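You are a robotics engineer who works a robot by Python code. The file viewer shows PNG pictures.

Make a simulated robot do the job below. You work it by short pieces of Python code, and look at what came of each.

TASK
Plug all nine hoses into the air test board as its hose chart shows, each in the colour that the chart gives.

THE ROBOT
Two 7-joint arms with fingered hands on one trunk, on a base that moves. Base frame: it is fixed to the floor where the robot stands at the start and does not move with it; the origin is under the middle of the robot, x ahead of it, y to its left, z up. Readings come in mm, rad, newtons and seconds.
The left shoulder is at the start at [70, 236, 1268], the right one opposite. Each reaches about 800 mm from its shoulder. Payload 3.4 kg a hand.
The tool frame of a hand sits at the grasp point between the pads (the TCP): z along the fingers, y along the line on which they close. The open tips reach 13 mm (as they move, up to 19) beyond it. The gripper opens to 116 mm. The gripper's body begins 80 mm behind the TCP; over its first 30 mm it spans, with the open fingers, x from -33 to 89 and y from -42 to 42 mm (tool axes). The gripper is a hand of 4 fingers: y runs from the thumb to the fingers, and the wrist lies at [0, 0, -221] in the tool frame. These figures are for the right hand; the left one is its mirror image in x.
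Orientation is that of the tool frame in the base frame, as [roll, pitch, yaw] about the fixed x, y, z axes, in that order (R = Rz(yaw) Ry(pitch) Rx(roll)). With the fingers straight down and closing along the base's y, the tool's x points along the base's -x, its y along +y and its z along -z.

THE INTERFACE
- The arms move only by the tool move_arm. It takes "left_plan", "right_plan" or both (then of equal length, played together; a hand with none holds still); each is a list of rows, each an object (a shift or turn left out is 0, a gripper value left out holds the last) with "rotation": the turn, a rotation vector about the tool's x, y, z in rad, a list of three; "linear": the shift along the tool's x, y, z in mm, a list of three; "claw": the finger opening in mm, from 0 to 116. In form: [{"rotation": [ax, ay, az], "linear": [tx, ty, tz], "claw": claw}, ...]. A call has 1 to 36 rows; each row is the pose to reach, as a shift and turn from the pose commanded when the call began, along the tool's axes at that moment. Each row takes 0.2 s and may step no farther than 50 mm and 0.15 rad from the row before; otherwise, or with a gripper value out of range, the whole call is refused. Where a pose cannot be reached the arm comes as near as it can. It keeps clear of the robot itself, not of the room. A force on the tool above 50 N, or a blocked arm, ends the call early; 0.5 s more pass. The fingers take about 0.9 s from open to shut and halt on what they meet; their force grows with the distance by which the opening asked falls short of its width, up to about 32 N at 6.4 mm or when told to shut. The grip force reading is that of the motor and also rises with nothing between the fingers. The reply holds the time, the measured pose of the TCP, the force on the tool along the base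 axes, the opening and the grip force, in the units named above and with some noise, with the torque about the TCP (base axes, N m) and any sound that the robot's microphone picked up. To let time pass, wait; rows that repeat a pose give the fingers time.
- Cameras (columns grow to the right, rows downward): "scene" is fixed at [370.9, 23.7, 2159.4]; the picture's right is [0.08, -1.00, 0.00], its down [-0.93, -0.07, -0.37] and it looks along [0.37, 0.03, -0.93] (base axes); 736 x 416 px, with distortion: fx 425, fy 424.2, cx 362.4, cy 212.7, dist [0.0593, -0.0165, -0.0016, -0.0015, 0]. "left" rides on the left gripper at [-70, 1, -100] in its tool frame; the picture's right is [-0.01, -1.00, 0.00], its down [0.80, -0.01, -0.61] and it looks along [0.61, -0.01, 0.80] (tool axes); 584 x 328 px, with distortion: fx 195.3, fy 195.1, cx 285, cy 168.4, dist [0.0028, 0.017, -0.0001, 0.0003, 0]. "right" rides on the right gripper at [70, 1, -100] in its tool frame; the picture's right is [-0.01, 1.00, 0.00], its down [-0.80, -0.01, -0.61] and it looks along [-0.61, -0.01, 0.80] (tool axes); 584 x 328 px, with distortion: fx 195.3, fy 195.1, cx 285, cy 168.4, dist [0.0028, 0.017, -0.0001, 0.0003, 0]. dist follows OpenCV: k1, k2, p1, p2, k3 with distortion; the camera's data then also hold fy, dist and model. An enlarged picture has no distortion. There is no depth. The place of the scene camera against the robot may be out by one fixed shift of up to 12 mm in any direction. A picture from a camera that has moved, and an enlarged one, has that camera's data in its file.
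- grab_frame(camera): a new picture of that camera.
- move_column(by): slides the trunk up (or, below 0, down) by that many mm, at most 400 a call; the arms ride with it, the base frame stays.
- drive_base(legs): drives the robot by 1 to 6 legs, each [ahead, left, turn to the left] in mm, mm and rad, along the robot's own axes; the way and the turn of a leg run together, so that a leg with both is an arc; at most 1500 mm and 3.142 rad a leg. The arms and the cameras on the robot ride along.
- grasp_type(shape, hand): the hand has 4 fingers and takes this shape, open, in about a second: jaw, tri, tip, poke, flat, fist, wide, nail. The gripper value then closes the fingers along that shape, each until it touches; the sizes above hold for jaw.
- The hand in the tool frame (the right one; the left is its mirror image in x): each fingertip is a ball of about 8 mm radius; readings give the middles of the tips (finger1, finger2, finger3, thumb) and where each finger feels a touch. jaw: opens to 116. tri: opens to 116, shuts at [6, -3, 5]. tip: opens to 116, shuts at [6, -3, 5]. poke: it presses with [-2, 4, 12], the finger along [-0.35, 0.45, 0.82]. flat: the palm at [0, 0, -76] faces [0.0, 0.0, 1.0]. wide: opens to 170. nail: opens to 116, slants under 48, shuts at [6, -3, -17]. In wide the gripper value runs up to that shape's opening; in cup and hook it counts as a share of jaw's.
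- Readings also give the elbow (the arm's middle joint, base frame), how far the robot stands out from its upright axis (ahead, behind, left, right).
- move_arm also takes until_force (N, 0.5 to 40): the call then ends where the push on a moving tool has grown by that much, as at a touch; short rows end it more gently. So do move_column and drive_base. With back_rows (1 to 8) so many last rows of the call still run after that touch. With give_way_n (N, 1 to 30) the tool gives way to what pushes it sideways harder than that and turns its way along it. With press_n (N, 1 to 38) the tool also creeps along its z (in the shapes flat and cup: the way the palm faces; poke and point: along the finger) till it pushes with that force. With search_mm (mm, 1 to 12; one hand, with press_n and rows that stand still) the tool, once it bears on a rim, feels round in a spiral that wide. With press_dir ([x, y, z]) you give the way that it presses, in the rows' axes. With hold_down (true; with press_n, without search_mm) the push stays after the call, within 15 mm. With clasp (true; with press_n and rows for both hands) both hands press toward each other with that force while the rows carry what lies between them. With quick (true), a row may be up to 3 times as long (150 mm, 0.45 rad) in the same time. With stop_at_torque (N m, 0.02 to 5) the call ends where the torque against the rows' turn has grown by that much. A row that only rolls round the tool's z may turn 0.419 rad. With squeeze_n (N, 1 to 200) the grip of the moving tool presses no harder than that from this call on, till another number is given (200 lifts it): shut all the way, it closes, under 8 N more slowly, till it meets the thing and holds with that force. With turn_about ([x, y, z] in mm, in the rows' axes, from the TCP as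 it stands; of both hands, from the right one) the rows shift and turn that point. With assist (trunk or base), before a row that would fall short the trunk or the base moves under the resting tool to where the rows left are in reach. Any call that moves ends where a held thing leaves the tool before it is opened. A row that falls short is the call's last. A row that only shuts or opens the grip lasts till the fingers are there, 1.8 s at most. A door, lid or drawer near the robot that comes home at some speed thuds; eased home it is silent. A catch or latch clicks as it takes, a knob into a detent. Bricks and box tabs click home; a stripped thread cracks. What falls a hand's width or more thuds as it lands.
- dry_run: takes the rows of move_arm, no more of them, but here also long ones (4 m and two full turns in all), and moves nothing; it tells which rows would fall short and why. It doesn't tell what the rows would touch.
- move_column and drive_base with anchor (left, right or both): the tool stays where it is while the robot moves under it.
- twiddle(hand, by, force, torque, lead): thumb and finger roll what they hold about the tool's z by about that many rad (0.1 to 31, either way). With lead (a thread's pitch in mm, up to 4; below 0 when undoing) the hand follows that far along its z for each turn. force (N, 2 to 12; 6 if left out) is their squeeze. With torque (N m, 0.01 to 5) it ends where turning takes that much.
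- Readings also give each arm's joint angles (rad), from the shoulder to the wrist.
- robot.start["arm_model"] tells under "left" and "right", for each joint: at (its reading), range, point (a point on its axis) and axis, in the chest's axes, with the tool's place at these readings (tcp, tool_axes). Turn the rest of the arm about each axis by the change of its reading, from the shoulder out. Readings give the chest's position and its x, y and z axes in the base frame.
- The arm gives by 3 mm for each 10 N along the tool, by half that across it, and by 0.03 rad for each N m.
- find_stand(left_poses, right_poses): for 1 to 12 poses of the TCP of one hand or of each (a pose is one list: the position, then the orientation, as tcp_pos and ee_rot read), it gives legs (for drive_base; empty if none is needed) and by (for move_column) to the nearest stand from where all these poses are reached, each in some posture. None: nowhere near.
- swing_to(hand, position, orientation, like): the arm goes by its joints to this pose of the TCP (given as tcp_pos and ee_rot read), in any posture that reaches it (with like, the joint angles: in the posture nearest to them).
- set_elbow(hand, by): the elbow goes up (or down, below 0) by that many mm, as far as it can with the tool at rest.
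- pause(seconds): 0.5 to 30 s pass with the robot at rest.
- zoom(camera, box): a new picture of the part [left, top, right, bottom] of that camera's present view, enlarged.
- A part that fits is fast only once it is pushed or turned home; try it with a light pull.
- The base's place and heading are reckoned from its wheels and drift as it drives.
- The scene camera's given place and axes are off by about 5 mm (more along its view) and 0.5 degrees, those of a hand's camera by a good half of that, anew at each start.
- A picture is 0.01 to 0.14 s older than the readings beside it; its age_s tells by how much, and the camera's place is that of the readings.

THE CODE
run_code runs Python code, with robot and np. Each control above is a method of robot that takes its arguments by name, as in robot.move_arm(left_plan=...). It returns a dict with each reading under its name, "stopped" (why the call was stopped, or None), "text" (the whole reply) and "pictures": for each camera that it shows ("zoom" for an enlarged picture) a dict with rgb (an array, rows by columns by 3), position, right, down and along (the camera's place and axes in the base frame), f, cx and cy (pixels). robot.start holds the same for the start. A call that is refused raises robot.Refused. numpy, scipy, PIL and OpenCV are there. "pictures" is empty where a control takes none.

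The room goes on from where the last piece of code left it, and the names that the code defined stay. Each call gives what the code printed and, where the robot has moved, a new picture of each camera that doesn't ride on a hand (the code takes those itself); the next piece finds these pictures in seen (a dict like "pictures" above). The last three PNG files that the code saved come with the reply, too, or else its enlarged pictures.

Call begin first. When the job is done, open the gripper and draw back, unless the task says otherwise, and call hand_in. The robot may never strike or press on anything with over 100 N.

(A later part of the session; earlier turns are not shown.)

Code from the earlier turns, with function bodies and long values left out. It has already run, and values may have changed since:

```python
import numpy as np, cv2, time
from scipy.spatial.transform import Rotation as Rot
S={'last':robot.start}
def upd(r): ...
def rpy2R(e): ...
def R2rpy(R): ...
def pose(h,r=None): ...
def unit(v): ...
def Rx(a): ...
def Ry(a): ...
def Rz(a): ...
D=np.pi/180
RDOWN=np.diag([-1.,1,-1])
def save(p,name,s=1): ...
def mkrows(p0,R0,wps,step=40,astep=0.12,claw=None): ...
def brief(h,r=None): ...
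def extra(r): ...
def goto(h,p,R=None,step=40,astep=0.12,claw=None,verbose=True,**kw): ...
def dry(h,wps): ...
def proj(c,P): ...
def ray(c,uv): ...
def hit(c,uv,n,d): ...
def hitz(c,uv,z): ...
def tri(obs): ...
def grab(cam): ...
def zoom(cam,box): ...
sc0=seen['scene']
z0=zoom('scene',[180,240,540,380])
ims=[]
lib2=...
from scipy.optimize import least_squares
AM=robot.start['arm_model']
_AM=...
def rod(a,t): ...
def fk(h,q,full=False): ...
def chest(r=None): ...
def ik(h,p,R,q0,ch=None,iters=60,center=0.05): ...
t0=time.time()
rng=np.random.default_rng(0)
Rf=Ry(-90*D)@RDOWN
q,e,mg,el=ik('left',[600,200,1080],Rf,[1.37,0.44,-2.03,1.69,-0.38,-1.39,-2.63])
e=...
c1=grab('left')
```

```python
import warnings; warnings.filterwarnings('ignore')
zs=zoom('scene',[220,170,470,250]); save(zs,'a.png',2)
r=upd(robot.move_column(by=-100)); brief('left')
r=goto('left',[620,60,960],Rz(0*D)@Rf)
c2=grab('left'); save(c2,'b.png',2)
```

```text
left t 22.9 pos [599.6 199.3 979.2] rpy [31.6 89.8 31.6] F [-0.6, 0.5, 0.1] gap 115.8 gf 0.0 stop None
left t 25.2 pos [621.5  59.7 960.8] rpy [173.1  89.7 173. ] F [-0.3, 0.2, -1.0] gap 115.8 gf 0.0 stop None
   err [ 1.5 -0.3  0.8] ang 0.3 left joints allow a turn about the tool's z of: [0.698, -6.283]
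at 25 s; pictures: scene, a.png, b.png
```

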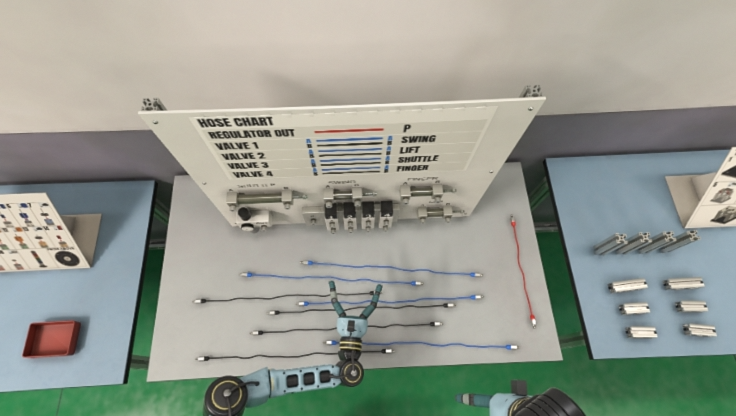

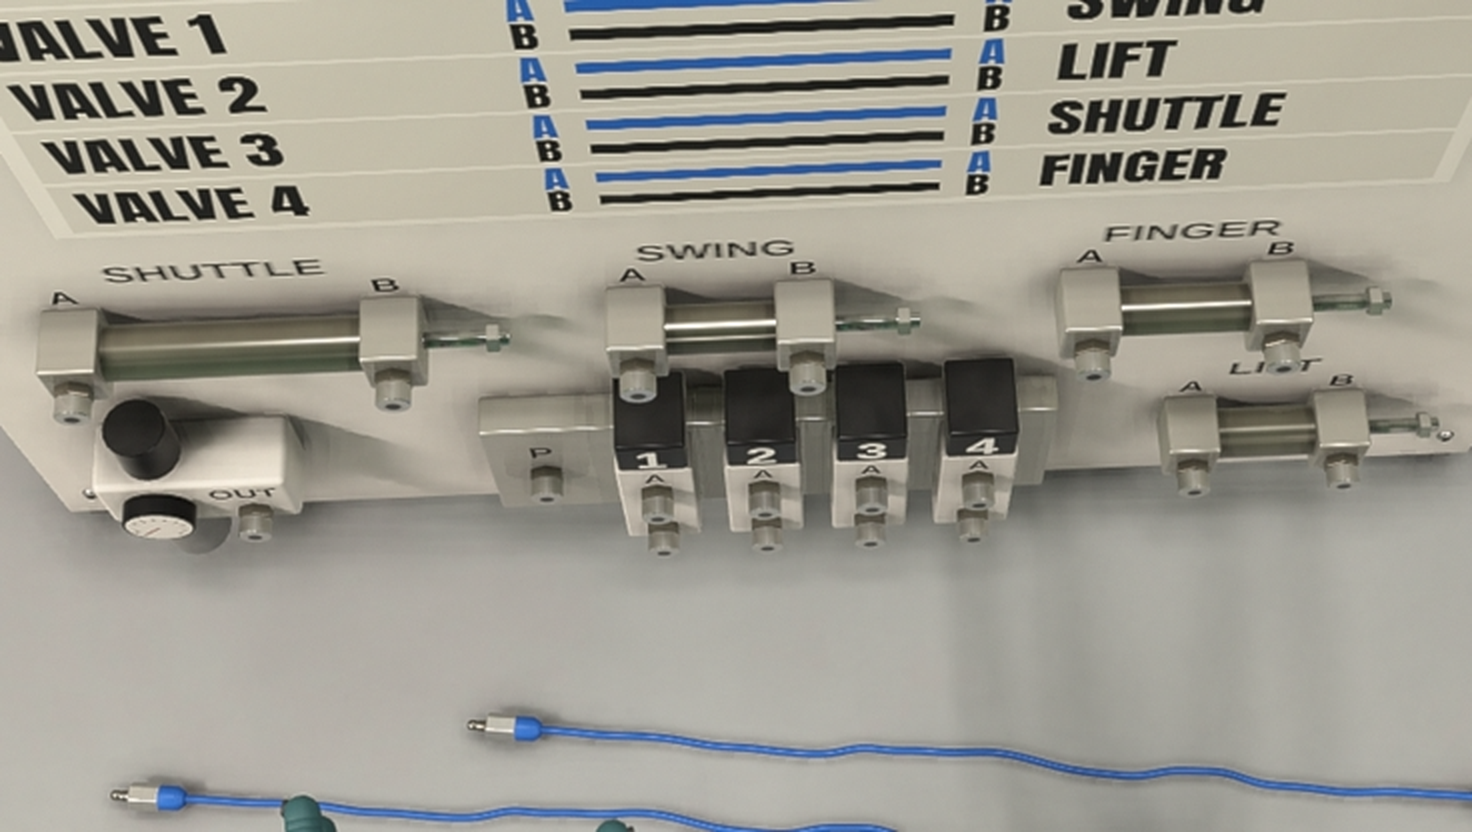

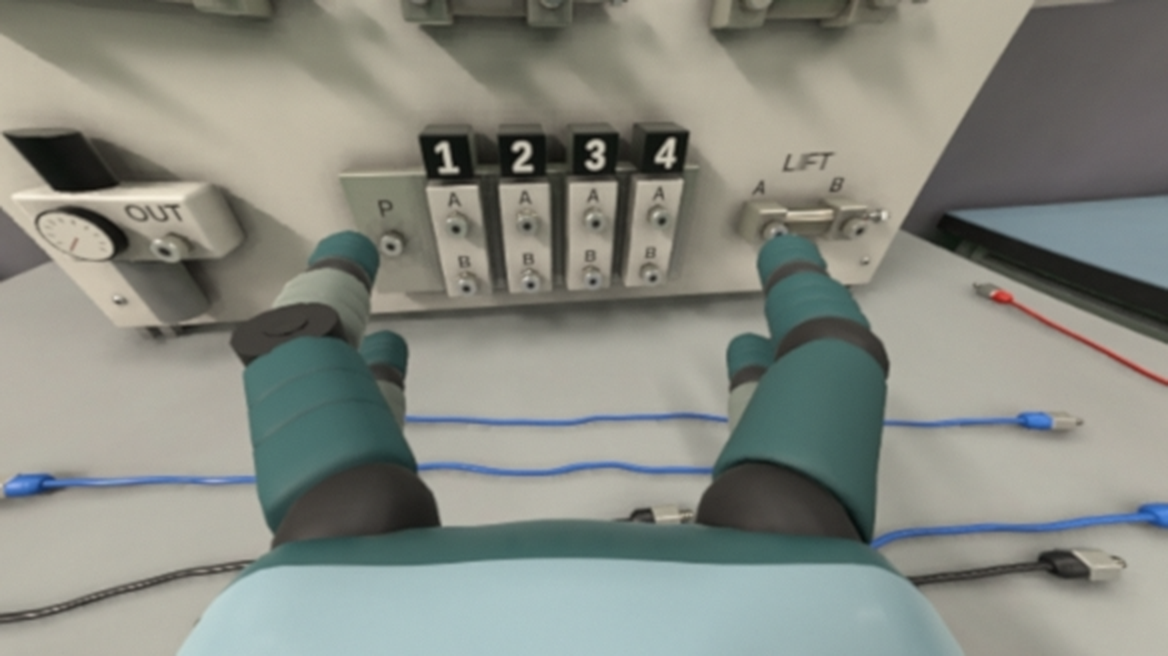

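```python
ps={'ShA':(72,417),'ShB':(394,405),'SwA':(638,396),'SwB':(808,390),'FiA':(1094,375),'FiB':(1283,368),'OUT':(256,537),'P':(547,498),'1A':(658,518),'1B':(664,551),'2A':(765,514),'2B':(767,547),'3A':(872,509),'3B':(870,542),'4A':(979,505),'4B':(973,538),'LiA':(1194,491),'LiB':(1344,484)}
p1={'ShA':(283,198),'ShB':(487,194),'SwA':(628,188),'SwB':(720,184),'FiA':(871,178),'FiB':(968,173),'P':(557,341),'1A':(618,332),'1B':(614,373),'2A':(670,328),'2B':(662,369),'3A':(721,324),'3B':(711,365)}
p2={'OUT':(165,251),'P':(391,245),'1A':(455,227),'1B':(466,287),'2A':(527,224),'2B':(530,283),'3A':(595,221),'3B':(592,279),'4A':(662,217),'4B':(651,275),'LiA':(778,232),'LiB':(858,229)}
P0={}
for k in ps:
    obs=[(zs,np.array(ps[k])/2)]
    if k in p1: obs.append((c1,np.array(p1[k])/2))
    if k in p2: obs.append((c2,np.array(p2[k])/2))
    P0[k],res=tri(obs); print(k,P0[k],res, Rz(-6.8*D)@P0[k])
print('plug',tri([(zs,(500/2,727/2)),(c1,(533/2,482/2))]))
print('plug',tri([(z0,(914/1.5,204/1.5)),(c1,(1100/2,489/2)),(c2,(1062/2,421/2))]))
print('plug',tri([(z0,(828/1.5,298/1.5)),(c1,(1140/2,616/2)),(c2,(1097/2,565/2))]))
```

```text
ShA [ 790.71  414.76 1054.15] [5.1, 5.1] [ 834.26  318.22 1054.15]
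ShB [ 805.81  265.31 1054.83] [2.45, 2.45] [ 831.56  168.03 1054.83]
SwA [ 818.73  152.92 1055.89] [0.14, 0.14] [ 831.08   54.91 1055.89]
SwB [ 829.17   74.66 1055.61] [2.23, 2.23] [ 832.18  -24.04 1055.61]
FiA [ 849.08  -60.39 1054.12] [2.99, 2.99] [ 835.95 -160.5  1054.12]
FiB [ 861.08 -150.   1053.21] [3.94, 3.94] [ 837.27 -250.9  1053.21]
OUT [791.59 361.07 897.09] [6.04, 6.04] [828.78 264.81 897.09]
P [825.69 210.79 892.74] [4.77, 3.14, 5.05] [844.84 111.54 892.74]
1A [810.07 149.19 915.89] [3.34, 3.68, 4.11] [822.03  52.23 915.89]
1B [809.82 149.17 862.5 ] [3.35, 2.75, 4.03] [821.78  52.24 862.5 ]
2A [816.54  94.8  916.14] [2.62, 4.53, 3.88] [822.02  -2.55 916.14]
2B [816.07  95.11 863.04] [2.21, 3.46, 3.4] [821.59  -2.18 863.04]
3A [823.72  40.6  916.12] [2.65, 4.95, 2.8] [822.73 -57.22 916.12]
3B [822.52  40.4  863.79] [1.6, 3.02, 2.0] [821.52 -57.27 863.79]
4A [827.63 -15.58 916.41] [0.51, 0.51] [ 819.97 -113.47  916.41]
4B [827.58 -14.52 864.35] [1.08, 1.08] [ 820.04 -112.4   864.35]
LiA [ 854.5  -129.22  892.71] [2.57, 2.57] [ 833.18 -229.49  892.71]
LiB [ 866.96 -209.25  889.93] [3.83, 3.83] [ 836.09 -310.43  889.93]
plug (array([715.91, 234.85, 809.97]), [1.58, 1.58])
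plug (array([ 730.52, -325.43,  787.31]), [5.81, 3.19, 3.04])
plug (array([ 625.35, -235.03,  789.27]), [6.79, 3.83, 3.78])
at 25 s; pictures: none, as the robot has not moved
```

```python
za=zoom('left',[490,255,584,310]); save(za,'a.png',2)
zb=zoom('left',[205,95,305,155]); save(zb,'b.png',2)
print(za['f'],zb['f'])
ends={'b1':((366,166),(929,205)),'b2':((179,202),(748,232)),'k1':((39,284),(620,260)),'b3':((352,294),(932,272)),'k2':((262,321),(849,298)),'k3':((211,382),(807,355)),'b4':((437,413),(1041,426)),'k4':((45,464),(658,439)),'r':((1018,18),(1086,366))}
for k,(a,b) in ends.items():
    A=hitz(z0,np.array(a)/1.5,800);B=hitz(z0,np.array(b)/1.5,800)
    print(k,Rz(-6.8*D)@A,Rz(-6.8*D)@B,np.linalg.norm(A-B))
for uv in [(147,381),(563,360),(175,176),(521,162)]: print(Rz(-6.8*D)@hitz(sc0,uv,793))
```

```text
1140.2 1065.4
b1 [743.16 168.25 800.  ] [ 676.53 -422.89  800.  ] 594.882822706743
b2 [712.35 364.11 800.  ] [ 655.88 -230.3   800.  ] 597.0893618997516
k1 [632.31 502.2  800.  ] [632.24 -95.33 800.  ] 597.5287100615811
b3 [608.81 180.91 800.  ] [ 606.58 -415.77  800.  ] 596.6879316292825
k2 [585.34 271.86 800.  ] [ 583.7  -327.07  800.  ] 598.933782749111
k3 [527.29 320.3  800.  ] [ 528.84 -277.83  800.  ] 598.1324190570822
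b4 [488.18  94.83 800.  ] [ 451.15 -501.15  800.  ] 597.1320180334136
k4 [456.15 478.14 800.  ] [ 454.6  -122.33  800.  ] 600.4749830460695
r [ 882.24 -552.17  800.  ] [ 506.52 -556.47  800.  ] 375.7368418690899
[406.71 609.96 793.  ]
[ 411.88 -624.74  793.  ]
[1079.95  612.97  793.  ]
[1085.9  -622.04  793.  ]
at 25 s; pictures: a.png, b.png
```

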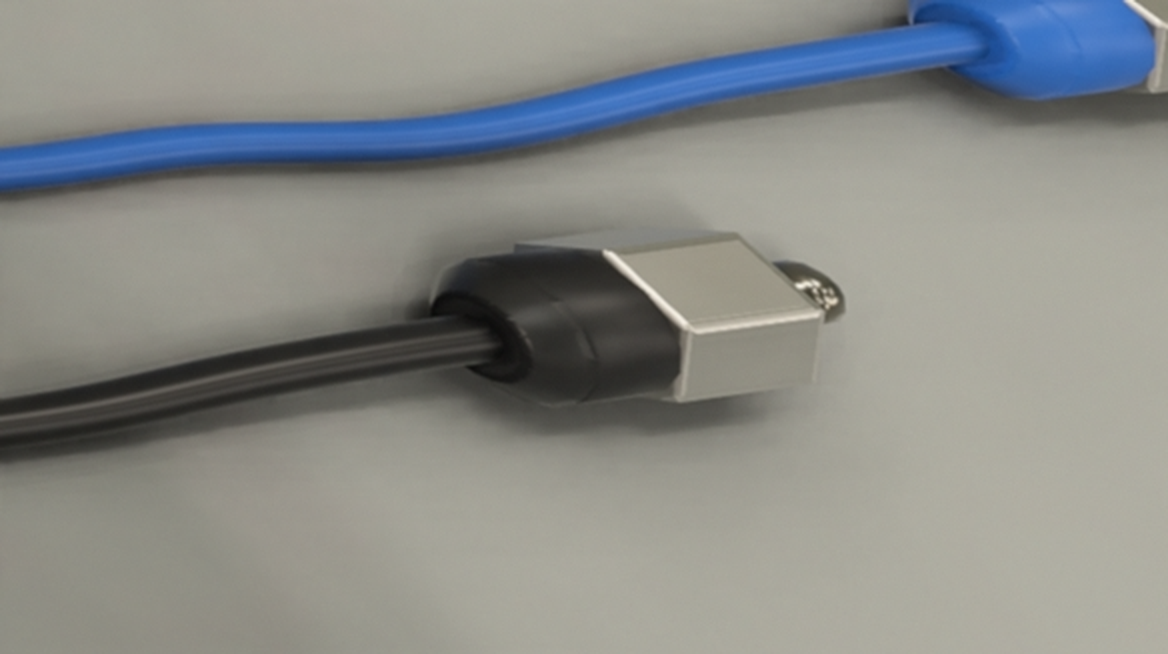

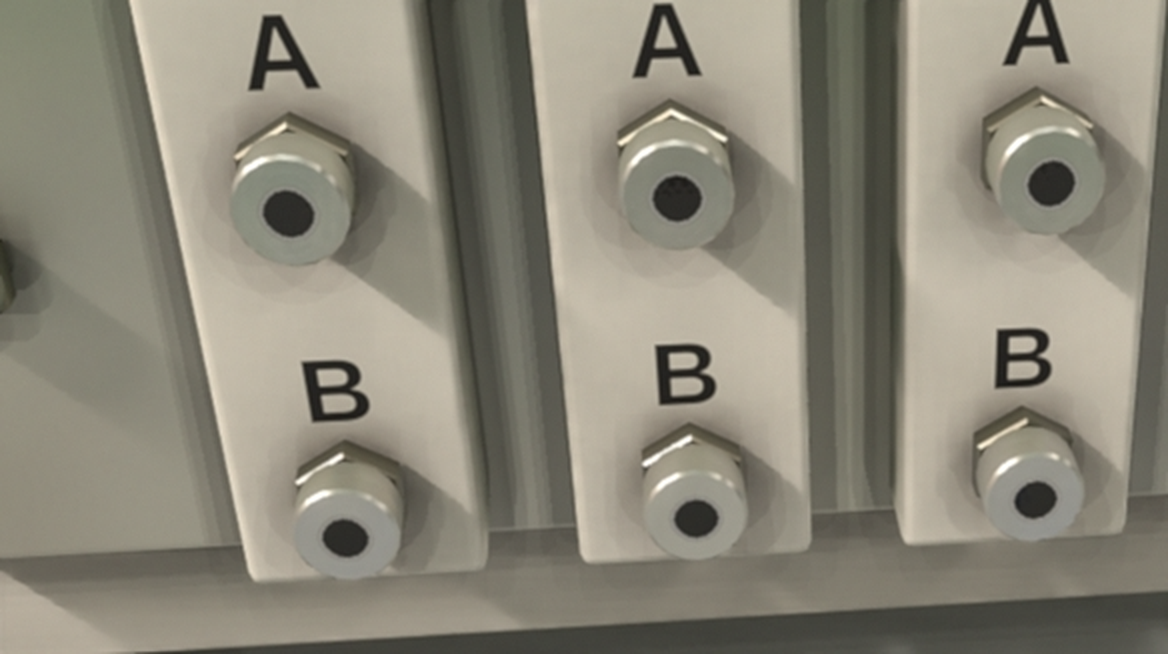

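```python
YAW=6.9*D; RB=Rz(YAW)
def B2W(p): return RB@np.array(p,float)
def W2B(p): return RB.T@np.array(p,float)
PIN={'left':np.array([19,0,4.8]),'right':np.array([-19,0,4.8])}
def Rhand(h,psi,t,roll=0,pitch=0):
    R=RB@Rz(psi*D)@Ry(-pitch*D)@Rx(roll*D)@Ry(-t*D)@RDOWN
    return R if h=='left' else R@Rz(np.pi)
def tcp_for(h,pb,R): return B2W(pb)-R@PIN[h]
def sols(h,p,R,ch,n=14):
    out=[]; m=_AM[h]['rng']
    for k in range(n):
        q0=np.array([rng.uniform(0,1.6),rng.uniform(0,1.3),rng.uniform(-2,2),1.6,rng.uniform(-2.5,2.5),rng.uniform(-1.5,1.5),rng.uniform(-2.5,2.5)])
        q,e,mg,el=ik(h,p,R,q0,ch,iters=50)
        if e<1 and not any(np.abs(q-o[0]).max()<0.5 for o in out): out.append((q,mg,W2B(el)))
    return sorted(out,key=lambda o:-o[1])
ch=(B2W([100,0,1130]),RB)
for h,pb,psi in [('left',(810,52,863),0),('left',(810,-113,863),0),('left',(820,318,1055),0),('left',(585,250,800),90),('left',(456,458,800),90),('left',(632,-75,800),-90),('left',(455,-102,800),-90),('right',(810,52,863),0),('right',(820,-310,893),0),('right',(862,-552,800),0),('right',(743,148,800),90),('right',(584,-307,800),-90)]:
    R=Rhand(h,psi,68); print(h,pb,psi)
    for o in sols(h,tcp_for(h,pb,R),R,ch): print('    ',o[0],round(o[1],2),o[2])
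```

```text
left (810, 52, 863) 0
     [ 0.69  0.03 -0.7   1.23 -0.39 -0.86  2.48] 0.43 [358.94 225.77 933.46]
     [ 0.6  -0.1  -0.49  1.23  2.65  0.8  -0.84] 0.21 [341.91 195.32 921.99]
     [ 1.63  0.12 -2.26  1.23 -2.79  0.87  0.48] 0.08 [ 441.73  247.9  1130.  ]
left (810, -113, 863) 0
left (820, 318, 1055) 0
     [ 0.85  0.54 -0.29  1.52  0.44 -1.06  1.82] 0.94 [365.57 369.35 993.43]
     [ 1.17  0.89 -0.93  1.52  0.66 -0.85  2.23] 0.77 [ 348.92  435.11 1072.88]
     [ 1.31  0.94 -1.13  1.52 -2.45  0.79 -0.81] 0.42 [ 346.21  442.68 1095.54]
left (585, 250, 800) 90
     [ 0.42 -0.29 -0.25  1.17  1.79  1.91  0.04] 0.09 [298.47 151.4  904.18]
     [ 1.51  0.06 -2.33  1.17 -1.82  1.93  1.14] 0.08 [ 439.72  233.37 1095.33]
left (456, 458, 800) 90
     [-0.15  0.    0.06  1.97  1.97  1.62 -0.25] 0.39 [155.27 239.31 855.26]
     [-0.14 -0.1   0.11  1.97 -1.25 -1.53  2.86] 0.14 [157.52 213.63 856.16]
     [ 1.57  0.95 -2.36  1.97 -2.36  1.98  1.23] 0.03 [ 342.17  447.95 1109.47]
     [ 1.53  0.97 -2.31  1.97  0.75 -2.   -1.93] 0.01 [ 337.23  451.31 1103.56]
left (632, -75, 800) -90
     [ 0.71  0.16 -0.74  1.04  1.71 -1.09  0.17] 0.57 [360.84 262.54 936.7 ]
     [ 1.49  0.19 -2.34  1.04 -2.58 -0.77 -0.62] 0.22 [ 437.21  268.25 1090.  ]
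     [ 0.7   0.16 -0.72  1.04 -1.45  1.1  -2.97] 0.04 [359.9  260.75 935.53]
left (455, -102, 800) -90
     [ 0.24  0.4  -0.81  1.86  1.35 -0.88  0.58] 0.65 [247.57 322.98 881.55]
     [ 0.54  0.58 -1.17  1.86 -1.58  0.59 -2.51] 0.49 [302.89 363.53 927.21]
     [ 1.42  0.5  -2.17  1.86 -2.2  -0.2  -1.33] 0.4 [ 413.75  346.46 1077.81]
right (810, 52, 863) 0
     [ 1.5  -0.2  -2.17  0.83 -2.66  0.87  0.31] 0.2 [ 428.5  -158.06 1094.9 ]
     [ 0.87 -0.24 -0.84  0.83 -0.52 -0.86  2.72] 0.16 [ 379.26 -149.91  977.88]
     [ 1.48 -0.19 -2.13  0.83  0.46 -0.88 -2.85] 0.15 [ 428.7  -160.4  1091.55]
     [ 0.84 -0.27 -0.75  0.83  2.55  0.84 -0.47] 0.13 [ 373.28 -143.04  973.74]
right (820, -310, 893) 0
     [ 0.52  0.31 -0.1   1.42  0.27 -0.73  1.64] 0.71 [ 322.43 -315.05  918.13]
     [ 1.73  0.79 -2.27  1.42  0.02 -0.48 -2.7 ] 0.3 [ 374.42 -414.97 1146.71]
     [ 1.81 -0.38  2.39  1.42 -0.26 -0.74 -0.56] 0.02 [ 425.56 -151.06 1171.24]
     [ 0.69  0.69 -0.63  1.41 -2.85  0.62 -0.93] 0.02 [ 325.77 -396.24  974.02]
right (862, -552, 800) 0
right (743, 148, 800) 90
right (584, -307, 800) -90
     [ 0.36 -0.2  -0.18  1.31  1.81  1.83 -0.04] 0.18 [ 287.78 -175.2   890.79]
     [ 1.54  0.24 -2.33  1.31 -1.93  1.9   1.13] 0.11 [ 436.72 -280.75 1102.61]
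     [ 1.53  0.25 -2.32  1.31  1.21 -1.9  -2.01] 0.1 [ 436.45 -281.75 1101.72]
at 25 s; pictures: none, as the robot has not moved
```

```python
def swing(h,p,R,q0=None,show=True):
    q0=S['last'][h+'_joint angles'] if q0 is None else q0
    q,e,mg,el=ik(h,p,R,q0)
    if show: print('ik',q,round(e,1),round(mg,2),W2B(el))
    r=upd(robot.swing_to(hand=h,position=[float(v) for v in p],orientation=[float(v) for v in R2rpy(R)],like=[float(v) for v in q]))
    if show: brief(h); print('   q',r[h+'_joint angles'],extra(r))
    return r
r=goto('left',[540,260,1020],Rf)
R=Rz(-YAW)@Rhand('left',0,68)
try: swing('left',[540,260,1020],R,[0.6,0.3,-0.5,1.8,2.65,0.8,-0.84])
except robot.Refused as e: print(e)
R=Rz(-YAW)@Rhand('right',0,68)
try: swing('right',[540,-260,1020],R,[0.6,0.3,-0.5,1.8,2.65,0.8,-0.84])
except robot.Refused as e: print(e)
```

```text
left t 27.9 pos [ 538.6  260.9 1019.3] rpy [-141.1   89.8 -140.9] F [0.5, 0.0, -0.1] gap 115.8 gf 0.2 stop None
   err [-1.4  0.9 -0.7] ang 0.2 left joints allow a turn about the tool's z of: [0.349, -5.76]
ik [ 0.1  -0.36  0.19  2.39  2.86  1.26 -1.98] 147.4 0.0 [139.61 130.97 913.65]
left t 31.4 pos [ 539.5  260.9 1020.6] rpy [-179.8   68.3 -179.9] F [0.8, 0.0, -0.7] gap 115.8 gf 0.1 stop None
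   q [-0.911, 1.902, 0.609, 2.367, 0.119, -0.965, -2.937] 
ik [ 0.1  -0.35  0.2   2.39  2.86  1.26 -1.98] 152.5 0.0 [ 102.61 -160.7   914.96]
right t 36.9 pos [ 538.4 -259.  1018.7] rpy [179.9 -67.7   0.2] F [-0.8, 0.5, 0.4] gap 115.9 gf 0.0 stop None
   q [-0.92, 1.892, 0.625, 2.368, 0.136, -0.963, -2.96]
at 37 s; pictures: scene
```

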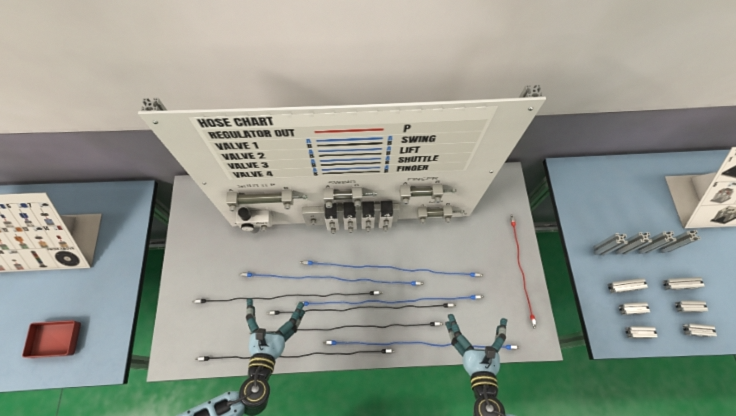

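```python
r=upd(robot.drive_base(legs=[[128,6.5,YAW]])); print(r['robot x, y, heading'],r['chest position'],r['stands out'],r['stopped'],extra(r))
def swing(h,p,R,q0=None,show=True):
    q0=S['last'][h+'_joint angles'] if q0 is None else q0
    q,e,mg,el=ik(h,p,R,q0)
    if show: print('ik',q,round(e,1),round(mg,2),W2B(el))
    if e>2: raise Exception('ik failed')
    r=upd(robot.swing_to(hand=h,position=[float(v) for v in p],orientation=[float(v) for v in R2rpy(R)],like=[float(v) for v in q]))
    if show: brief(h); print('   q',r[h+'_joint angles'],extra(r))
    return r
for h,s in (('left',1),('right',-1)):
    R=Rhand(h,0,68)
    try: swing(h,B2W([730,260*s,980]),R,[0.3,0.3,-0.3,1.9,0.2,-1.0,1.8])
    except Exception as e: print(e)
```

```text
[129.7, 11.9, 0.124] [130.9, 14.1, 1170.3] [563.0, 263.0, 562.0, 563.0] None 
ik [ 0.17  0.52 -0.19  2.07  0.12 -0.98  2.05] 0.0 0.44 [267.51 365.81 938.18]
left t 43.7 pos [692.5 345.7 979.8] rpy [-179.9   67.8 -172.8] F [0.1, 1.2, -0.2] gap 115.8 gf 0.0 stop None
   q [0.216, 0.693, -0.298, 2.086, 0.122, -0.974, 2.243] 
ik [ 0.17  0.51 -0.2   2.08  0.1  -0.99  2.05] 0.0 0.44 [ 268.37 -367.87  937.89]
right t 48.5 pos [ 757.2 -170.2  980. ] rpy [179.6 -67.9   7.2] F [-0.4, 0.3, -0.4] gap 115.9 gf 0.2 stop None
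   q [0.38, 0.923, -0.552, 2.087, 0.113, -0.953, 2.531]
at 48 s; pictures: scene
```

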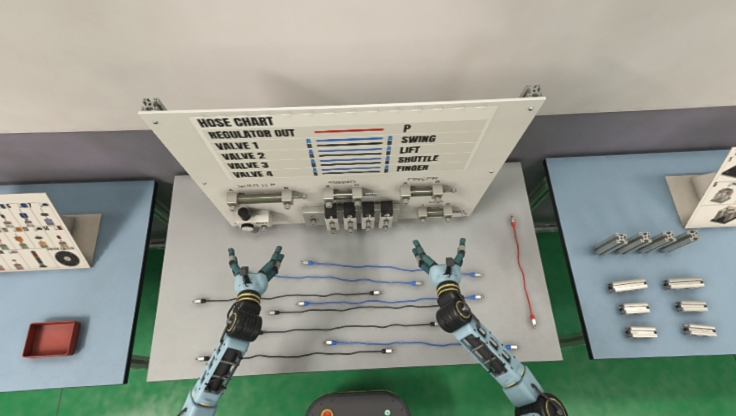

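```python
t0=time.time()
zz=[robot.zoom(camera='left',box=[240,60,337,115]) for i in range(5)]
print(time.time()-t0, zz[0].keys())
for z in zz:
    p=z['pictures']['zoom']; print(p['position'],np.round(np.array(p['along'])*1000,1),p['f'],p['cx'],p['cy'],p['rgb'].shape)
t0=time.time()
for i in range(5):
    r=upd(robot.pause(seconds=0.5)); print(r['left_tcp_pos'],r['left_ee_rot'],r['left_ft_force'],r['robot x, y, heading'])
print(time.time()-t0)
p=grab('left'); print(p['position'],np.round(np.array(p['along'])*1000,1))
save(np.vstack([p['rgb'],grab('right')['rgb']]),'a.png',2)
```

```text
5.438611268997192 dict_keys(['stopped', 'text', '5.97 times; it has an f, cx and cy of its own', 'pictures'])
[ 628.8  337.1 1082.3] [ 504.5   57.8 -861.4] 1165.8 271.1 646.2 (327, 584, 3)
[ 628.8  337.1 1082.3] [ 504.5   57.8 -861.4] 1165.8 271.1 646.2 (327, 584, 3)
[ 628.8  337.1 1082.3] [ 504.5   57.8 -861.4] 1165.8 271.1 646.2 (327, 584, 3)
[ 628.8  337.1 1082.3] [ 504.5   57.8 -861.4] 1165.8 271.1 646.2 (327, 584, 3)
[ 628.8  337.1 1082.3] [ 504.5   57.8 -861.4] 1165.8 271.1 646.2 (327, 584, 3)
[693.4, 345.2, 979.9] [-3.141, 1.184, -3.019] [0.3, 0.4, 0.2] [129.7, 11.8, 0.124]
[693.4, 345.2, 979.9] [-3.141, 1.184, -3.017] [-0.2, 0.4, 0.2] [129.7, 11.8, 0.124]
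[693.4, 345.1, 979.9] [-3.141, 1.184, -3.017] [0.5, -0.6, 0.9] [129.7, 11.8, 0.124]
[693.4, 345.2, 979.9] [-3.141, 1.184, -3.017] [0.1, -0.2, 0.3] [129.7, 11.8, 0.124]
[693.4, 345.2, 979.9] [-3.141, 1.184, -3.017] [0.1, -0.2, -0.4] [129.7, 11.8, 0.124]
3.5278186798095703
[ 628.8  337.2 1082.3] [ 504.5   57.7 -861.4]
at 51 s; pictures: scene, a.png
```

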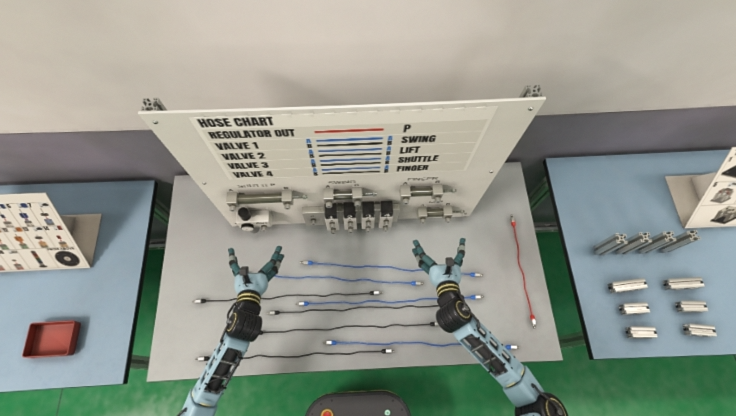

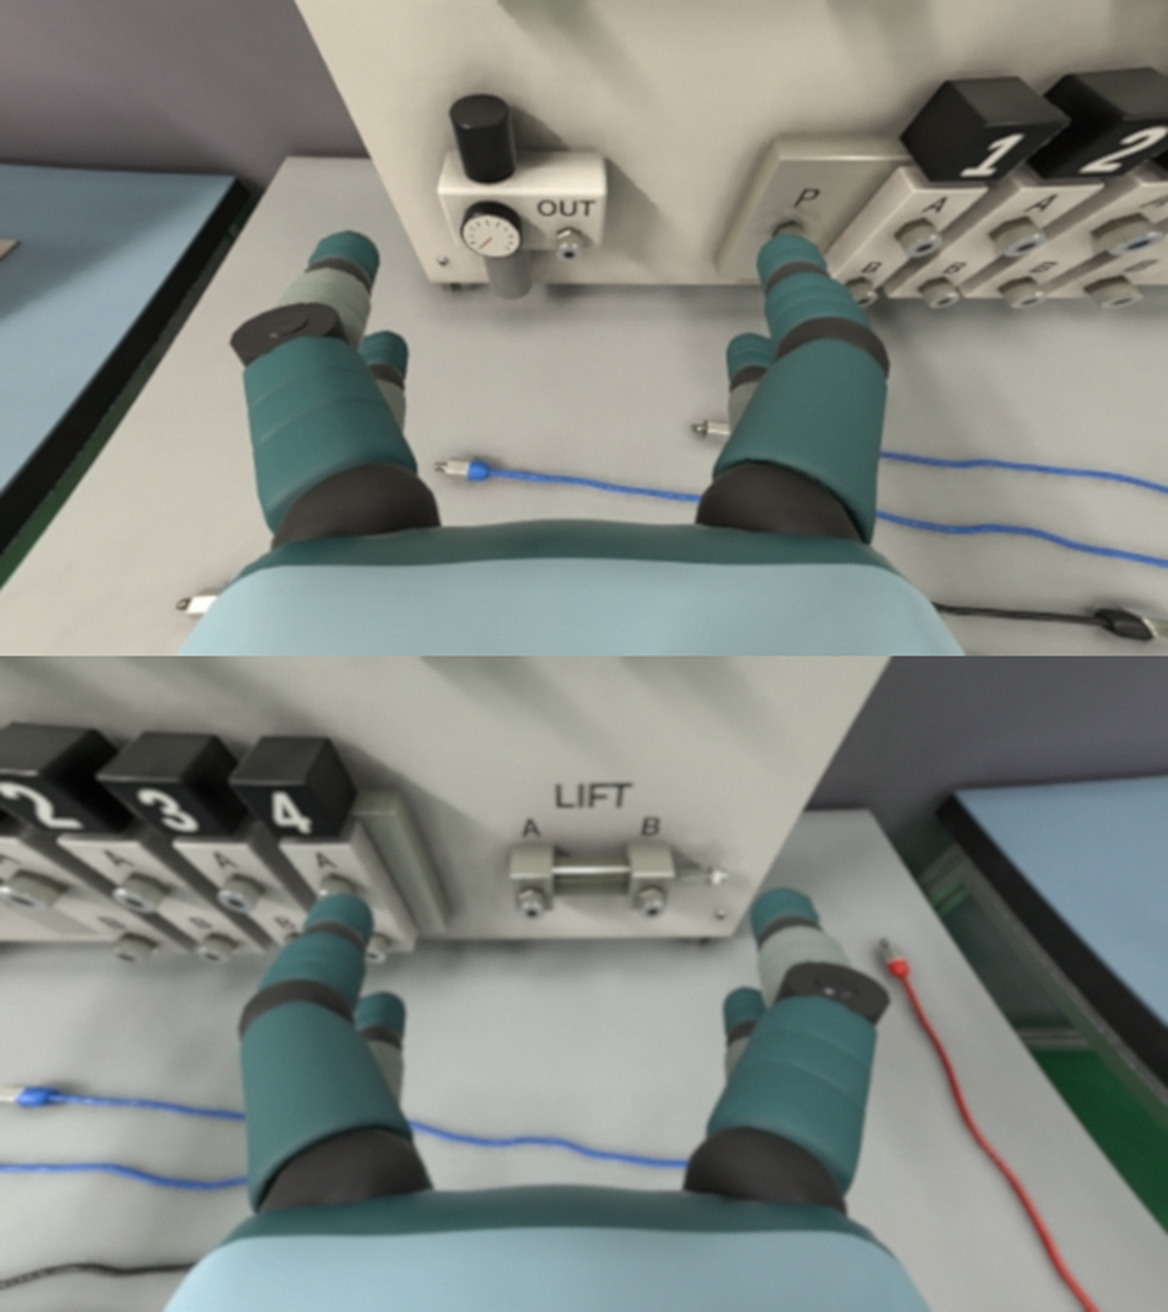

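```python
lib3=r'''
CAL={'left':np.zeros(6),'right':np.zeros(6)}
def camR(c): return np.array([c['right'],c['down'],c['along']],float).T
def fix(c,h,x=None):
    x=CAL[h] if x is None else x
    R=camR(c); d=dict(c); d['raw']={k:v for k,v in c.items() if k!='rgb'}
    R2=R@Rot.from_rotvec(x[3:6]).as_matrix()
    d['position']=np.array(c['position'])+R@x[:3]; d['right'],d['down'],d['along']=R2.T
    return d
def camnow(h):
    return fix(grab(h),h)
def zoom_at(h,c,Pw,halfmm=20,minw=98):
    W,H=(736,416) if h=='scene' else (584,328)
    Pw=np.atleast_2d(Pw); uv=proj(c,Pw); d=((Pw-c['position'])@np.array(c['along'])).min()
    if d<20: return None
    m=halfmm*c['f']/d
    lo=uv.min(0)-m; hi=uv.max(0)+m; ctr=(lo+hi)/2
    if not(0<ctr[0]<W and 0<ctr[1]<H): return None
    w=min(max(hi[0]-lo[0],(hi[1]-lo[1])*W/H,minw),W); hh=w*H/W
    l=np.clip(ctr[0]-w/2,0,W-w); t=np.clip(ctr[1]-hh/2,0,H-hh)
    z=zoom(h,[l,t,l+w,t+hh])
    return fix(z,h) if h in CAL else z
def rectify(c,Pw,e1,e2,half=(14,14),res=0.2):
    a=np.arange(-half[0],half[0]+1e-6,res); b=np.arange(-half[1],half[1]+1e-6,res)
    A,B=np.meshgrid(a,b); P=np.array(Pw)+A.reshape(-1,1)*np.array(e1)+B.reshape(-1,1)*np.array(e2)
    uv=proj(c,P).astype(np.float32).reshape(len(b),len(a),2)
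    return cv2.remap(np.asarray(c['rgb']),uv[...,0],uv[...,1],cv2.INTER_LINEAR,borderValue=(0,0,0))
def findhole(c,Pw,search=9,res=0.2):
    e1=RB@np.array([0,-1.,0]); e2=np.array([0,0,-1.]); half=search+8
    im=rectify(c,Pw,e1,e2,(half,half),res); g=im.astype(np.float32).mean(2)
    n=int(6.6/res); yy,xx=np.mgrid[-n:n+1,-n:n+1]; rr=np.hypot(xx,yy)*res
    T=np.clip((rr-3.5)/0.8+0.5,0,1).astype(np.float32); M=(rr<=6.5).astype(np.float32)
    Tm=(T-(T*M).sum()/M.sum())*M; Tm/=np.linalg.norm(Tm)
    num=cv2.filter2D(g,-1,Tm); s1=cv2.filter2D(g,-1,M); s2=cv2.filter2D(g*g,-1,M)
    sc=num/np.sqrt(np.maximum(s2-s1*s1/M.sum(),0)+M.sum()*25)
    N=g.shape[0]//2; k=int(search/res); sub=sc[N-k:N+k+1,N-k:N+k+1]
    j,i=np.unravel_index(np.argmax(sub),sub.shape); j+=N-k; i+=N-k
    def par(a,b,c_): return 0.5*(a-c_)/(a-2*b+c_-1e-9)
    di=np.clip(par(*sc[j,i-1:i+2]),-1,1); dj=np.clip(par(*sc[j-1:j+2,i]),-1,1)
    P=np.array(Pw)+e1*(i+di-N)*res+e2*(j+dj-N)*res
    vis=im.copy(); cv2.circle(vis,(int(i),int(j)),int(3.5/res),(255,0,0),1)
    return P,float(sc[j,i]),vis
def tile(ims,cols=6,labels=None):
    h=max(i.shape[0] for i in ims); w=max(i.shape[1] for i in ims); rows=(len(ims)+cols-1)//cols
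    out=np.zeros((rows*h,cols*w,3),np.uint8)
    for k,i in enumerate(ims):
        out[k//cols*h:k//cols*h+i.shape[0],k%cols*w:k%cols*w+i.shape[1]]=i
        if labels: cv2.putText(out,labels[k],(k%cols*w+2,k//cols*h+12),0,0.42,(255,255,0),1)
    return out
'''
open('lib3.py','w').write(lib3); exec(lib3)
PB={'ShA':(833,322,1055),'ShB':(833,170,1055),'SwA':(833,55,1055),'SwB':(833,-25,1055),'FiA':(833,-162,1055),'FiB':(833,-252,1055),'OUT':(829,267,895),'P':(845,112,892),'LiA':(833,-230,892),'LiB':(833,-311,892)}
for i in range(4):
    PB['%dA'%(i+1)]=(821,53-55*i,916); PB['%dB'%(i+1)]=(821,53-55*i,863)
PW={k:B2W(v) for k,v in PB.items()}
OBS=[]
def survey(h,keys=None,search=9,thr=0.85,maxang=62,maxd=420,store=True):
    c=camnow(h); ims=[];labs=[]; out={}
    for k in keys or PW:
        v=PW[k]-c['position']; d=np.linalg.norm(v)
        if d>maxd or (unit(v)@RB[:,0])<np.cos(maxang*D): continue
        uv=proj(c,PW[k])[0]
        if not(12<uv[0]<572 and 8<uv[1]<250) or v@c['along']<30: continue
        z=zoom_at(h,c,PW[k],halfmm=18)
        P,s,vis=findhole(z,PW[k],search)
        ims.append(vis); labs.append('%s %.2f'%(k,s))
        if s>thr:
            out[k]=W2B(P-PW[k])[1:]
            if store: OBS.append((h,k,z['raw'],proj(z,P)[0],s))
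    print(h,{k:np.round(v,1).tolist() for k,v in out.items()})
    return ims,labs
i1,l1=survey('left'); i2,l2=survey('right')
save(tile(i1+i2,6,l1+l2),'a.png')
```

```text
left {'OUT': [-7.4, 7.6], '1A': [8.3, 2.4]}
right {'LiA': [-4.6, 1.9], 'LiB': [-0.1, 2.6]}
at 51 s; pictures: a.png
```

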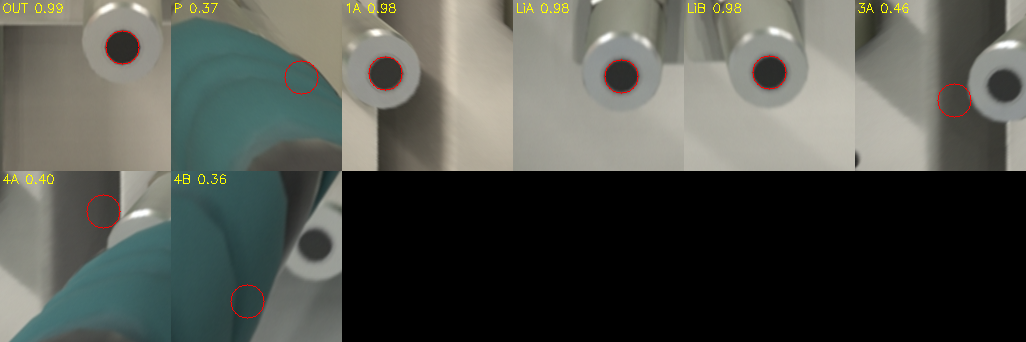

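```python
def gob(h,pb,psi,t,roll=0,pitch=0,pin=False,**kw):
    R=Rhand(h,psi,t,roll,pitch); p=tcp_for(h,pb,R) if pin else B2W(pb)
    return goto(h,p,R,**kw)
def chk(h,wps):
    txt=dry(h,wps)
    return 'short' not in txt.split('\n')[0], txt.split('\n')[0]
r=gob('right',(700,-330,1000),0,68)
views=[((720,250,950),0,90,0),((720,110,920),-15,88,25),((730,30,920),-20,88,-25),((730,100,1060),0,90,0),((730,260,1060),10,90,-30),((740,180,1000),-35,100,30),((740,220,1020),25,105,0)]
IM=[];LB=[]
for pb,psi,t,roll in views:
    ok,txt=chk('left',[(B2W(pb),Rhand('left',psi,t,roll))])
    if not ok: print(pb,txt); continue
    r=gob('left',pb,psi,t,roll,verbose=False); r=upd(robot.pause(seconds=0.5)); print(pb,r['left_joint angles'],W2B(r['left_elbow']))
    i1,l1=survey('left',search=14,maxd=330); IM+=i1; LB+=l1
save(tile(IM,9,LB),'a.png',0.7)
```

```text
right t 52.0 pos [ 733.1 -243.1 1000. ] rpy [-179.2  -67.8    6.2] F [0.1, -0.5, -0.9] gap 115.9 gf 0.1 stop None
   err [-1.48  0.41 -0.  ] ang 0.4 right joints allow a turn about the tool's z of: [1.92, -5.934]
(720, 250, 950) [-0.094, 0.344, -0.152, 1.96, -0.579, -0.347, 2.449] [206.37 324.46 909.8 ]
left {'OUT': [-7.4, 6.7], '1A': [7.1, -0.3]}
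(720, 110, 920) [0.058, 0.36, -0.494, 1.845, -0.73, -0.349, 2.196] [241.09 316.63 913.1 ]
left {'P': [-4.7, -0.9], '1A': [-2.4, -2.6], '1B': [-2.4, -0.6], '2A': [-0.0, -2.7], '2B': [-0.0, -0.6], '3A': [2.6, -2.6], '3B': [2.5, -0.5], '4B': [5.0, -0.6]}
(730, 30, 920) [0.094, 0.11, -0.471, 1.726, -0.384, -0.253, 2.524] [248.86 251.83 902.7 ]
left {'FiA': [6.8, -7.5], 'P': [-7.1, -0.4], '1A': [-4.5, -2.1], '1B': [-4.5, 0.3], '2A': [-1.9, -2.2], '2B': [-1.8, 0.2], '3A': [0.9, -2.2], '3B': [0.7, 0.1], '4A': [3.5, -2.4], '4B': [3.2, -0.1]}
(730, 100, 1060) [0.215, 0.084, -0.492, 2.04, -0.66, -0.82, 2.251] [281.52 246.26 909.1 ]
left {'ShB': [-10.7, 0.6], 'SwB': [-2.3, 0.8], 'P': [-5.3, 4.1], '1A': [-3.6, 4.6], '2A': [-1.7, 4.9]}
(730, 260, 1060) [0.091, 0.119, -0.086, 2.136, -0.387, -0.714, 2.524] [252.58 264.27 902.8 ]
left {'ShA': [-11.8, -0.7], 'ShB': [-3.8, -0.8], 'OUT': [-7.8, 7.5]}
(740, 180, 1000) [0.265, 0.75, -0.417, 1.669, -0.461, 0.342, 2.323] [281.61 410.94 975.9 ]
left {'ShB': [-8.2, -2.5], 'SwA': [-1.9, -2.9], 'SwB': [2.9, -3.1], 'P': [-2.2, 3.2], '1A': [2.3, 2.2], '2A': [5.3, 2.3]}
(740, 220, 1020) [0.239, 0.248, -0.543, 1.754, 1.761, 0.988, -0.126] [287.65 284.4  914.7 ]
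left {'ShA': [-13.0, -1.7], 'ShB': [-4.3, -1.4], 'OUT': [-8.0, 8.6]}
at 73 s; pictures: scene, a.png
```

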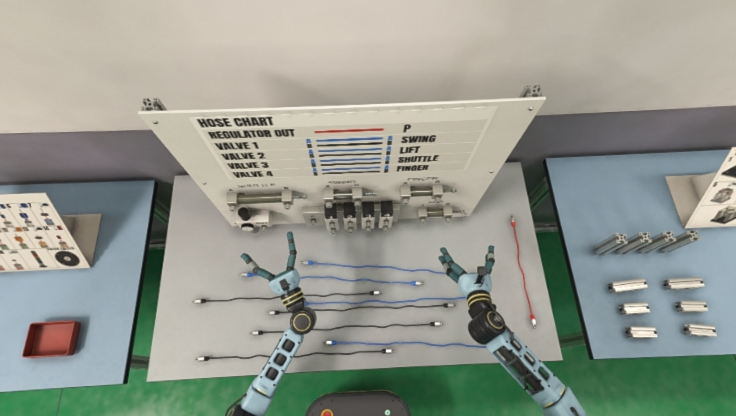

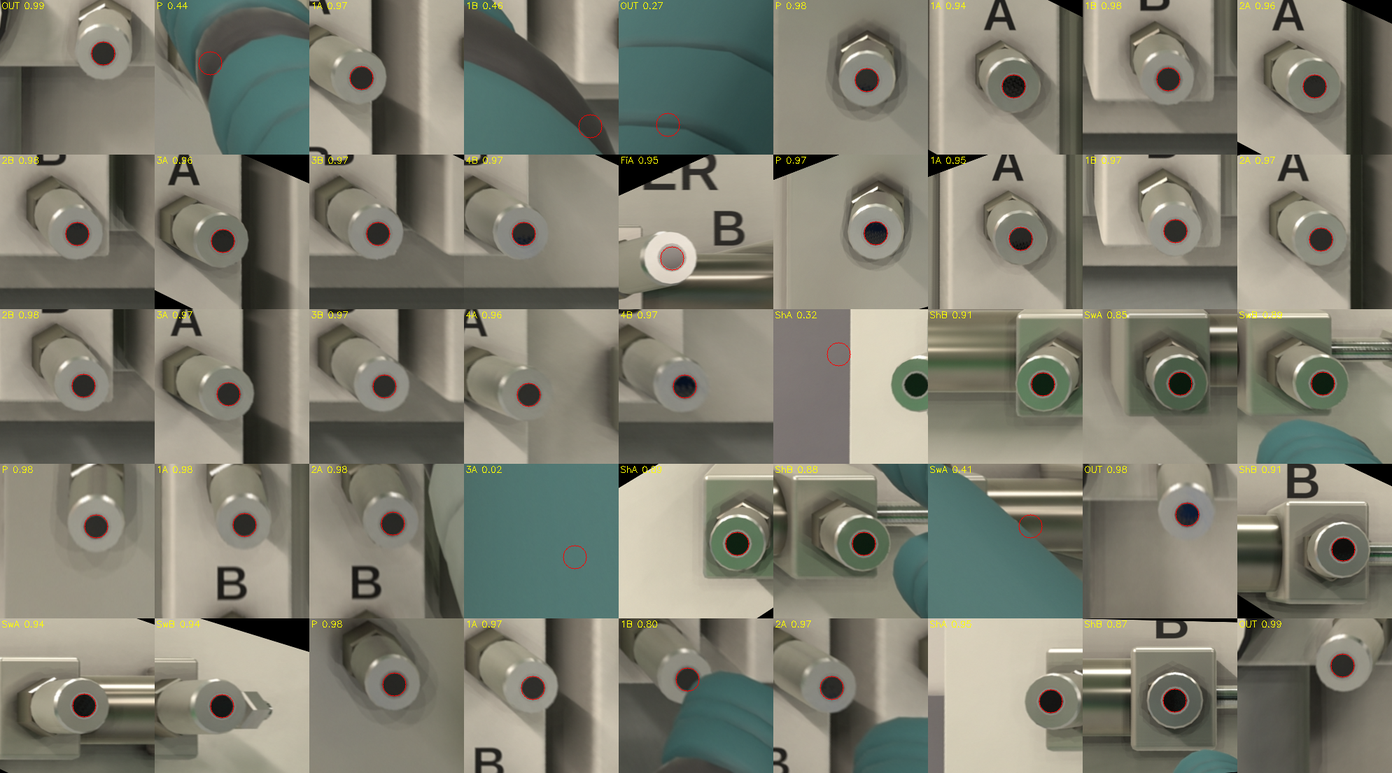

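```python
r=gob('left',(700,320,1000),0,68); print(r['left_joint angles'])
views=[((720,-250,950),0,88,0),((720,-130,920),15,85,-25),((730,-40,920),20,85,25),((730,-100,1060),0,90,0),((730,-240,1060),-10,90,30),((740,-190,1000),35,90,-30),((740,-200,1020),-25,85,0)]
IM=[];LB=[]
for pb,psi,t,roll in views:
    ok,txt=chk('right',[(B2W(pb),Rhand('right',psi,t,roll))])
    if not ok: print(pb,txt); continue
    r=gob('right',pb,psi,t,roll,verbose=False); r=upd(robot.pause(seconds=0.5)); print(pb,r['right_joint angles'],W2B(r['right_elbow']))
    i1,l1=survey('right',search=14,maxd=330,thr=0.82); IM+=i1; LB+=l1
save(tile(IM,9,LB),'a.png',0.7)
def bundle(OBS):
    keys=sorted({o[1] for o in OBS})
    def f(x):
        out=[]
        for h,k,raw,uv,s in OBS:
            c=fix(raw,h,x[:6] if h=='left' else x[6:12]); i=keys.index(k); P=x[12+3*i:15+3*i]
            d=(P-c['position'])@c['along']
            out+=list((proj(c,P)[0]-uv)*d/c['f'])
        out+=list(x[0:3]/30)+list(x[6:9]/30)+list(x[3:6]*10)+list(x[9:12]*10)
        out+=list((x[12:]-np.concatenate([PW[k] for k in keys]))/200)
        return np.array(out)
    x0=np.r_[CAL['left'],CAL['right'],np.concatenate([PW[k] for k in keys])]
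    s=least_squares(f,x0,loss='soft_l1',f_scale=0.4,x_scale='jac')
    res=s.fun[:2*len(OBS)].reshape(-1,2)
    return s,keys,res
s,keys,res=bundle(OBS)
print(s.x[:3],s.x[3:6]/D,s.x[6:9],s.x[9:12]/D,'rms',res.std(0))
for i,k in enumerate(keys): print(k,W2B(s.x[12+3*i:15+3*i]),sum(o[1]==k for o in OBS))
print([(o[0][0],o[1],np.round(r_,1).tolist()) for o,r_ in zip(OBS,res) if np.abs(r_).max()>0.5])
```

```text
left t 74.4 pos [ 674.6  371.4 1007.7] rpy [ 168.9   80.3 -176. ] F [0.0, -0.1, 0.4] gap 115.8 gf 0.0 stop None
   err [ 18.11 -30.38   7.7 ] ang 14.9 left hand out of reach, approached as far as the arm can: row 5 (row 5: joint 5 at its end (1 is at the shoulder); short by 5.0 mm and 0.035 rad) | left joints allow a turn about the tool's z of: [2.967, -3.665]
[0.093, 0.75, -0.305, 2.166, 2.852, 0.915, -0.588]
(720, -250, 950) [-0.059, 0.454, -0.239, 1.981, -0.613, -0.461, 2.581] [ 211.46 -352.66  924.2 ]
right {'LiA': [-4.3, 0.1], 'LiB': [0.4, 0.5], '3A': [-13.1, -2.5]}
(720, -130, 920) [0.12, 0.496, -0.576, 1.883, -0.663, -0.464, 2.262] [ 253.94 -352.96  924.6 ]
right {'1A': [-9.9, -5.1], '1B': [-10.0, -3.8], '2A': [-8.8, -4.7], '2B': [-9.0, -3.3], '3A': [-7.5, -4.3], '3B': [-7.6, -2.7], '4A': [-5.9, -3.9], '4B': [-6.0, -2.2]}
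(730, -40, 920) [0.154, 0.204, -0.538, 1.742, -0.344, -0.325, 2.597] [ 266.44 -277.92  907.8 ]
right {'P': [-5.0, 0.3], '1A': [-7.0, -1.1], '1B': [-7.0, 0.7], '2A': [-5.4, -0.9], '2B': [-5.5, 1.0], '3A': [-3.7, -0.7], '3B': [-3.7, 1.2], '4A': [-1.6, -0.6], '4B': [-1.6, 1.5]}
(730, -100, 1060) [0.239, 0.108, -0.524, 2.033, -0.66, -0.855, 2.29] [ 287.4  -254.57  912.2 ]
right {'SwA': [-8.5, -0.1], 'SwB': [-5.6, 0.2], 'FiA': [2.4, 0.9], 'FiB': [7.2, 1.4], '2A': [-7.2, 5.0], '3A': [-5.2, 5.7], '3B': [-5.3, 8.1], '4A': [-3.0, 6.3], '4B': [-3.1, 8.7]}
(730, -240, 1060) [0.106, 0.12, -0.175, 2.129, -0.496, -0.749, 2.615] [ 256.86 -267.19  902.3 ]
right {'FiA': [-5.1, 1.3], 'FiB': [-1.4, 1.8], 'LiA': [-5.0, 7.6], '4A': [-12.5, 5.8]}
(740, -190, 1000) [0.391, 0.963, -0.635, 1.805, -0.276, 0.066, 2.309] [ 284.19 -452.52 1022.  ]
right {'FiA': [-2.1, -3.5], 'FiB': [1.4, -3.4], 'LiA': [-1.5, 1.5], '2A': [-10.6, -1.2], '3A': [-9.6, -0.8], '3B': [-9.6, 0.9], '4A': [-8.2, -0.4], '4B': [-8.2, 1.3]}
(740, -200, 1020) [0.264, 0.037, -0.442, 1.878, -0.97, -1.091, 2.484] [ 295.27 -236.99  913.3 ]
right {'FiA': [-3.1, -1.5], 'FiB': [1.9, -1.2], 'LiA': [-1.5, 5.9], 'LiB': [4.4, 6.8]}
[-0.23  3.42 -4.87] [0.48 0.09 0.07] [ 1.67  1.49 -5.52] [0.02 0.37 0.27] rms [0.47 0.4 ]
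1A [827.28  47.84 911.32] 8
1B [827.44  47.87 857.2 ] 4
2A [827.18  -7.89 911.52] 8
2B [827.88  -8.08 857.  ] 4
3A [827.84 -63.86 911.12] 7
3B [827.75 -63.8  857.31] 6
4A [ 827.8  -119.83  911.24] 6
4B [ 827.89 -119.94  857.21] 6
FiA [ 837.96 -166.26 1053.79] 5
FiB [ 837.58 -256.51 1054.22] 4
LiA [ 837.63 -236.93  888.57] 5
LiB [ 838.02 -317.4   888.34] 3
OUT [829.82 259.39 900.33] 4
P [848.56 107.56 889.89] 5
ShA [ 834.88  311.25 1053.84] 2
ShB [ 836.45  162.06 1053.6 ] 4
SwA [ 836.29   48.49 1053.96] 2
SwB [ 836.47  -31.55 1054.45] 3
[('l', 'OUT', [-0.0, 0.7]), ('l', '1A', [0.9, 0.2]), ('l', 'ShB', [-0.2, 1.0]), ('l', 'SwB', [-1.6, 0.2]), ('l', 'P', [-0.8, 0.2]), ('l', '1A', [-1.2, -0.1]), ('l', '2A', [-1.5, -0.0]), ('l', 'ShB', [-0.1, -0.5]), ('l', 'OUT', [0.1, -1.0]), ('l', 'SwB', [-0.0, -1.0]), ('l', 'ShB', [1.0, -0.1]), ('r', '3A', [-0.6, -1.0]), ('r', '2A', [-0.5, -0.6]), ('r', '3A', [-0.6, -0.1]), ('r', '3B', [-0.8, -0.5]), ('r', '4A', [-1.0, -0.2]), ('r', '4B', [-0.9, -0.3]), ('r', '1A', [0.7, 0.0]), ('r', '1B', [0.7, -0.1]), ('r', '2B', [0.7, -0.1]), ('r', 'FiA', [-0.0, 0.5]), ('r', '3A', [0.6, 0.1]), ('r', '4A', [-0.3, -1.1]), ('r', 'FiA', [-0.8, 0.8]), ('r', 'FiB', [-0.6, 0.0]), ('r', 'LiA', [-0.3, 1.1]), ('r', '2A', [0.1, 0.6]), ('r', '3A', [0.3, 0.8]), ('r', '3B', [0.1, 0.7]), ('r', '4A', [0.2, 0.5]), ('r', '4B', [0.3, 0.7])]
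at 92 s; pictures: scene, a.png
```

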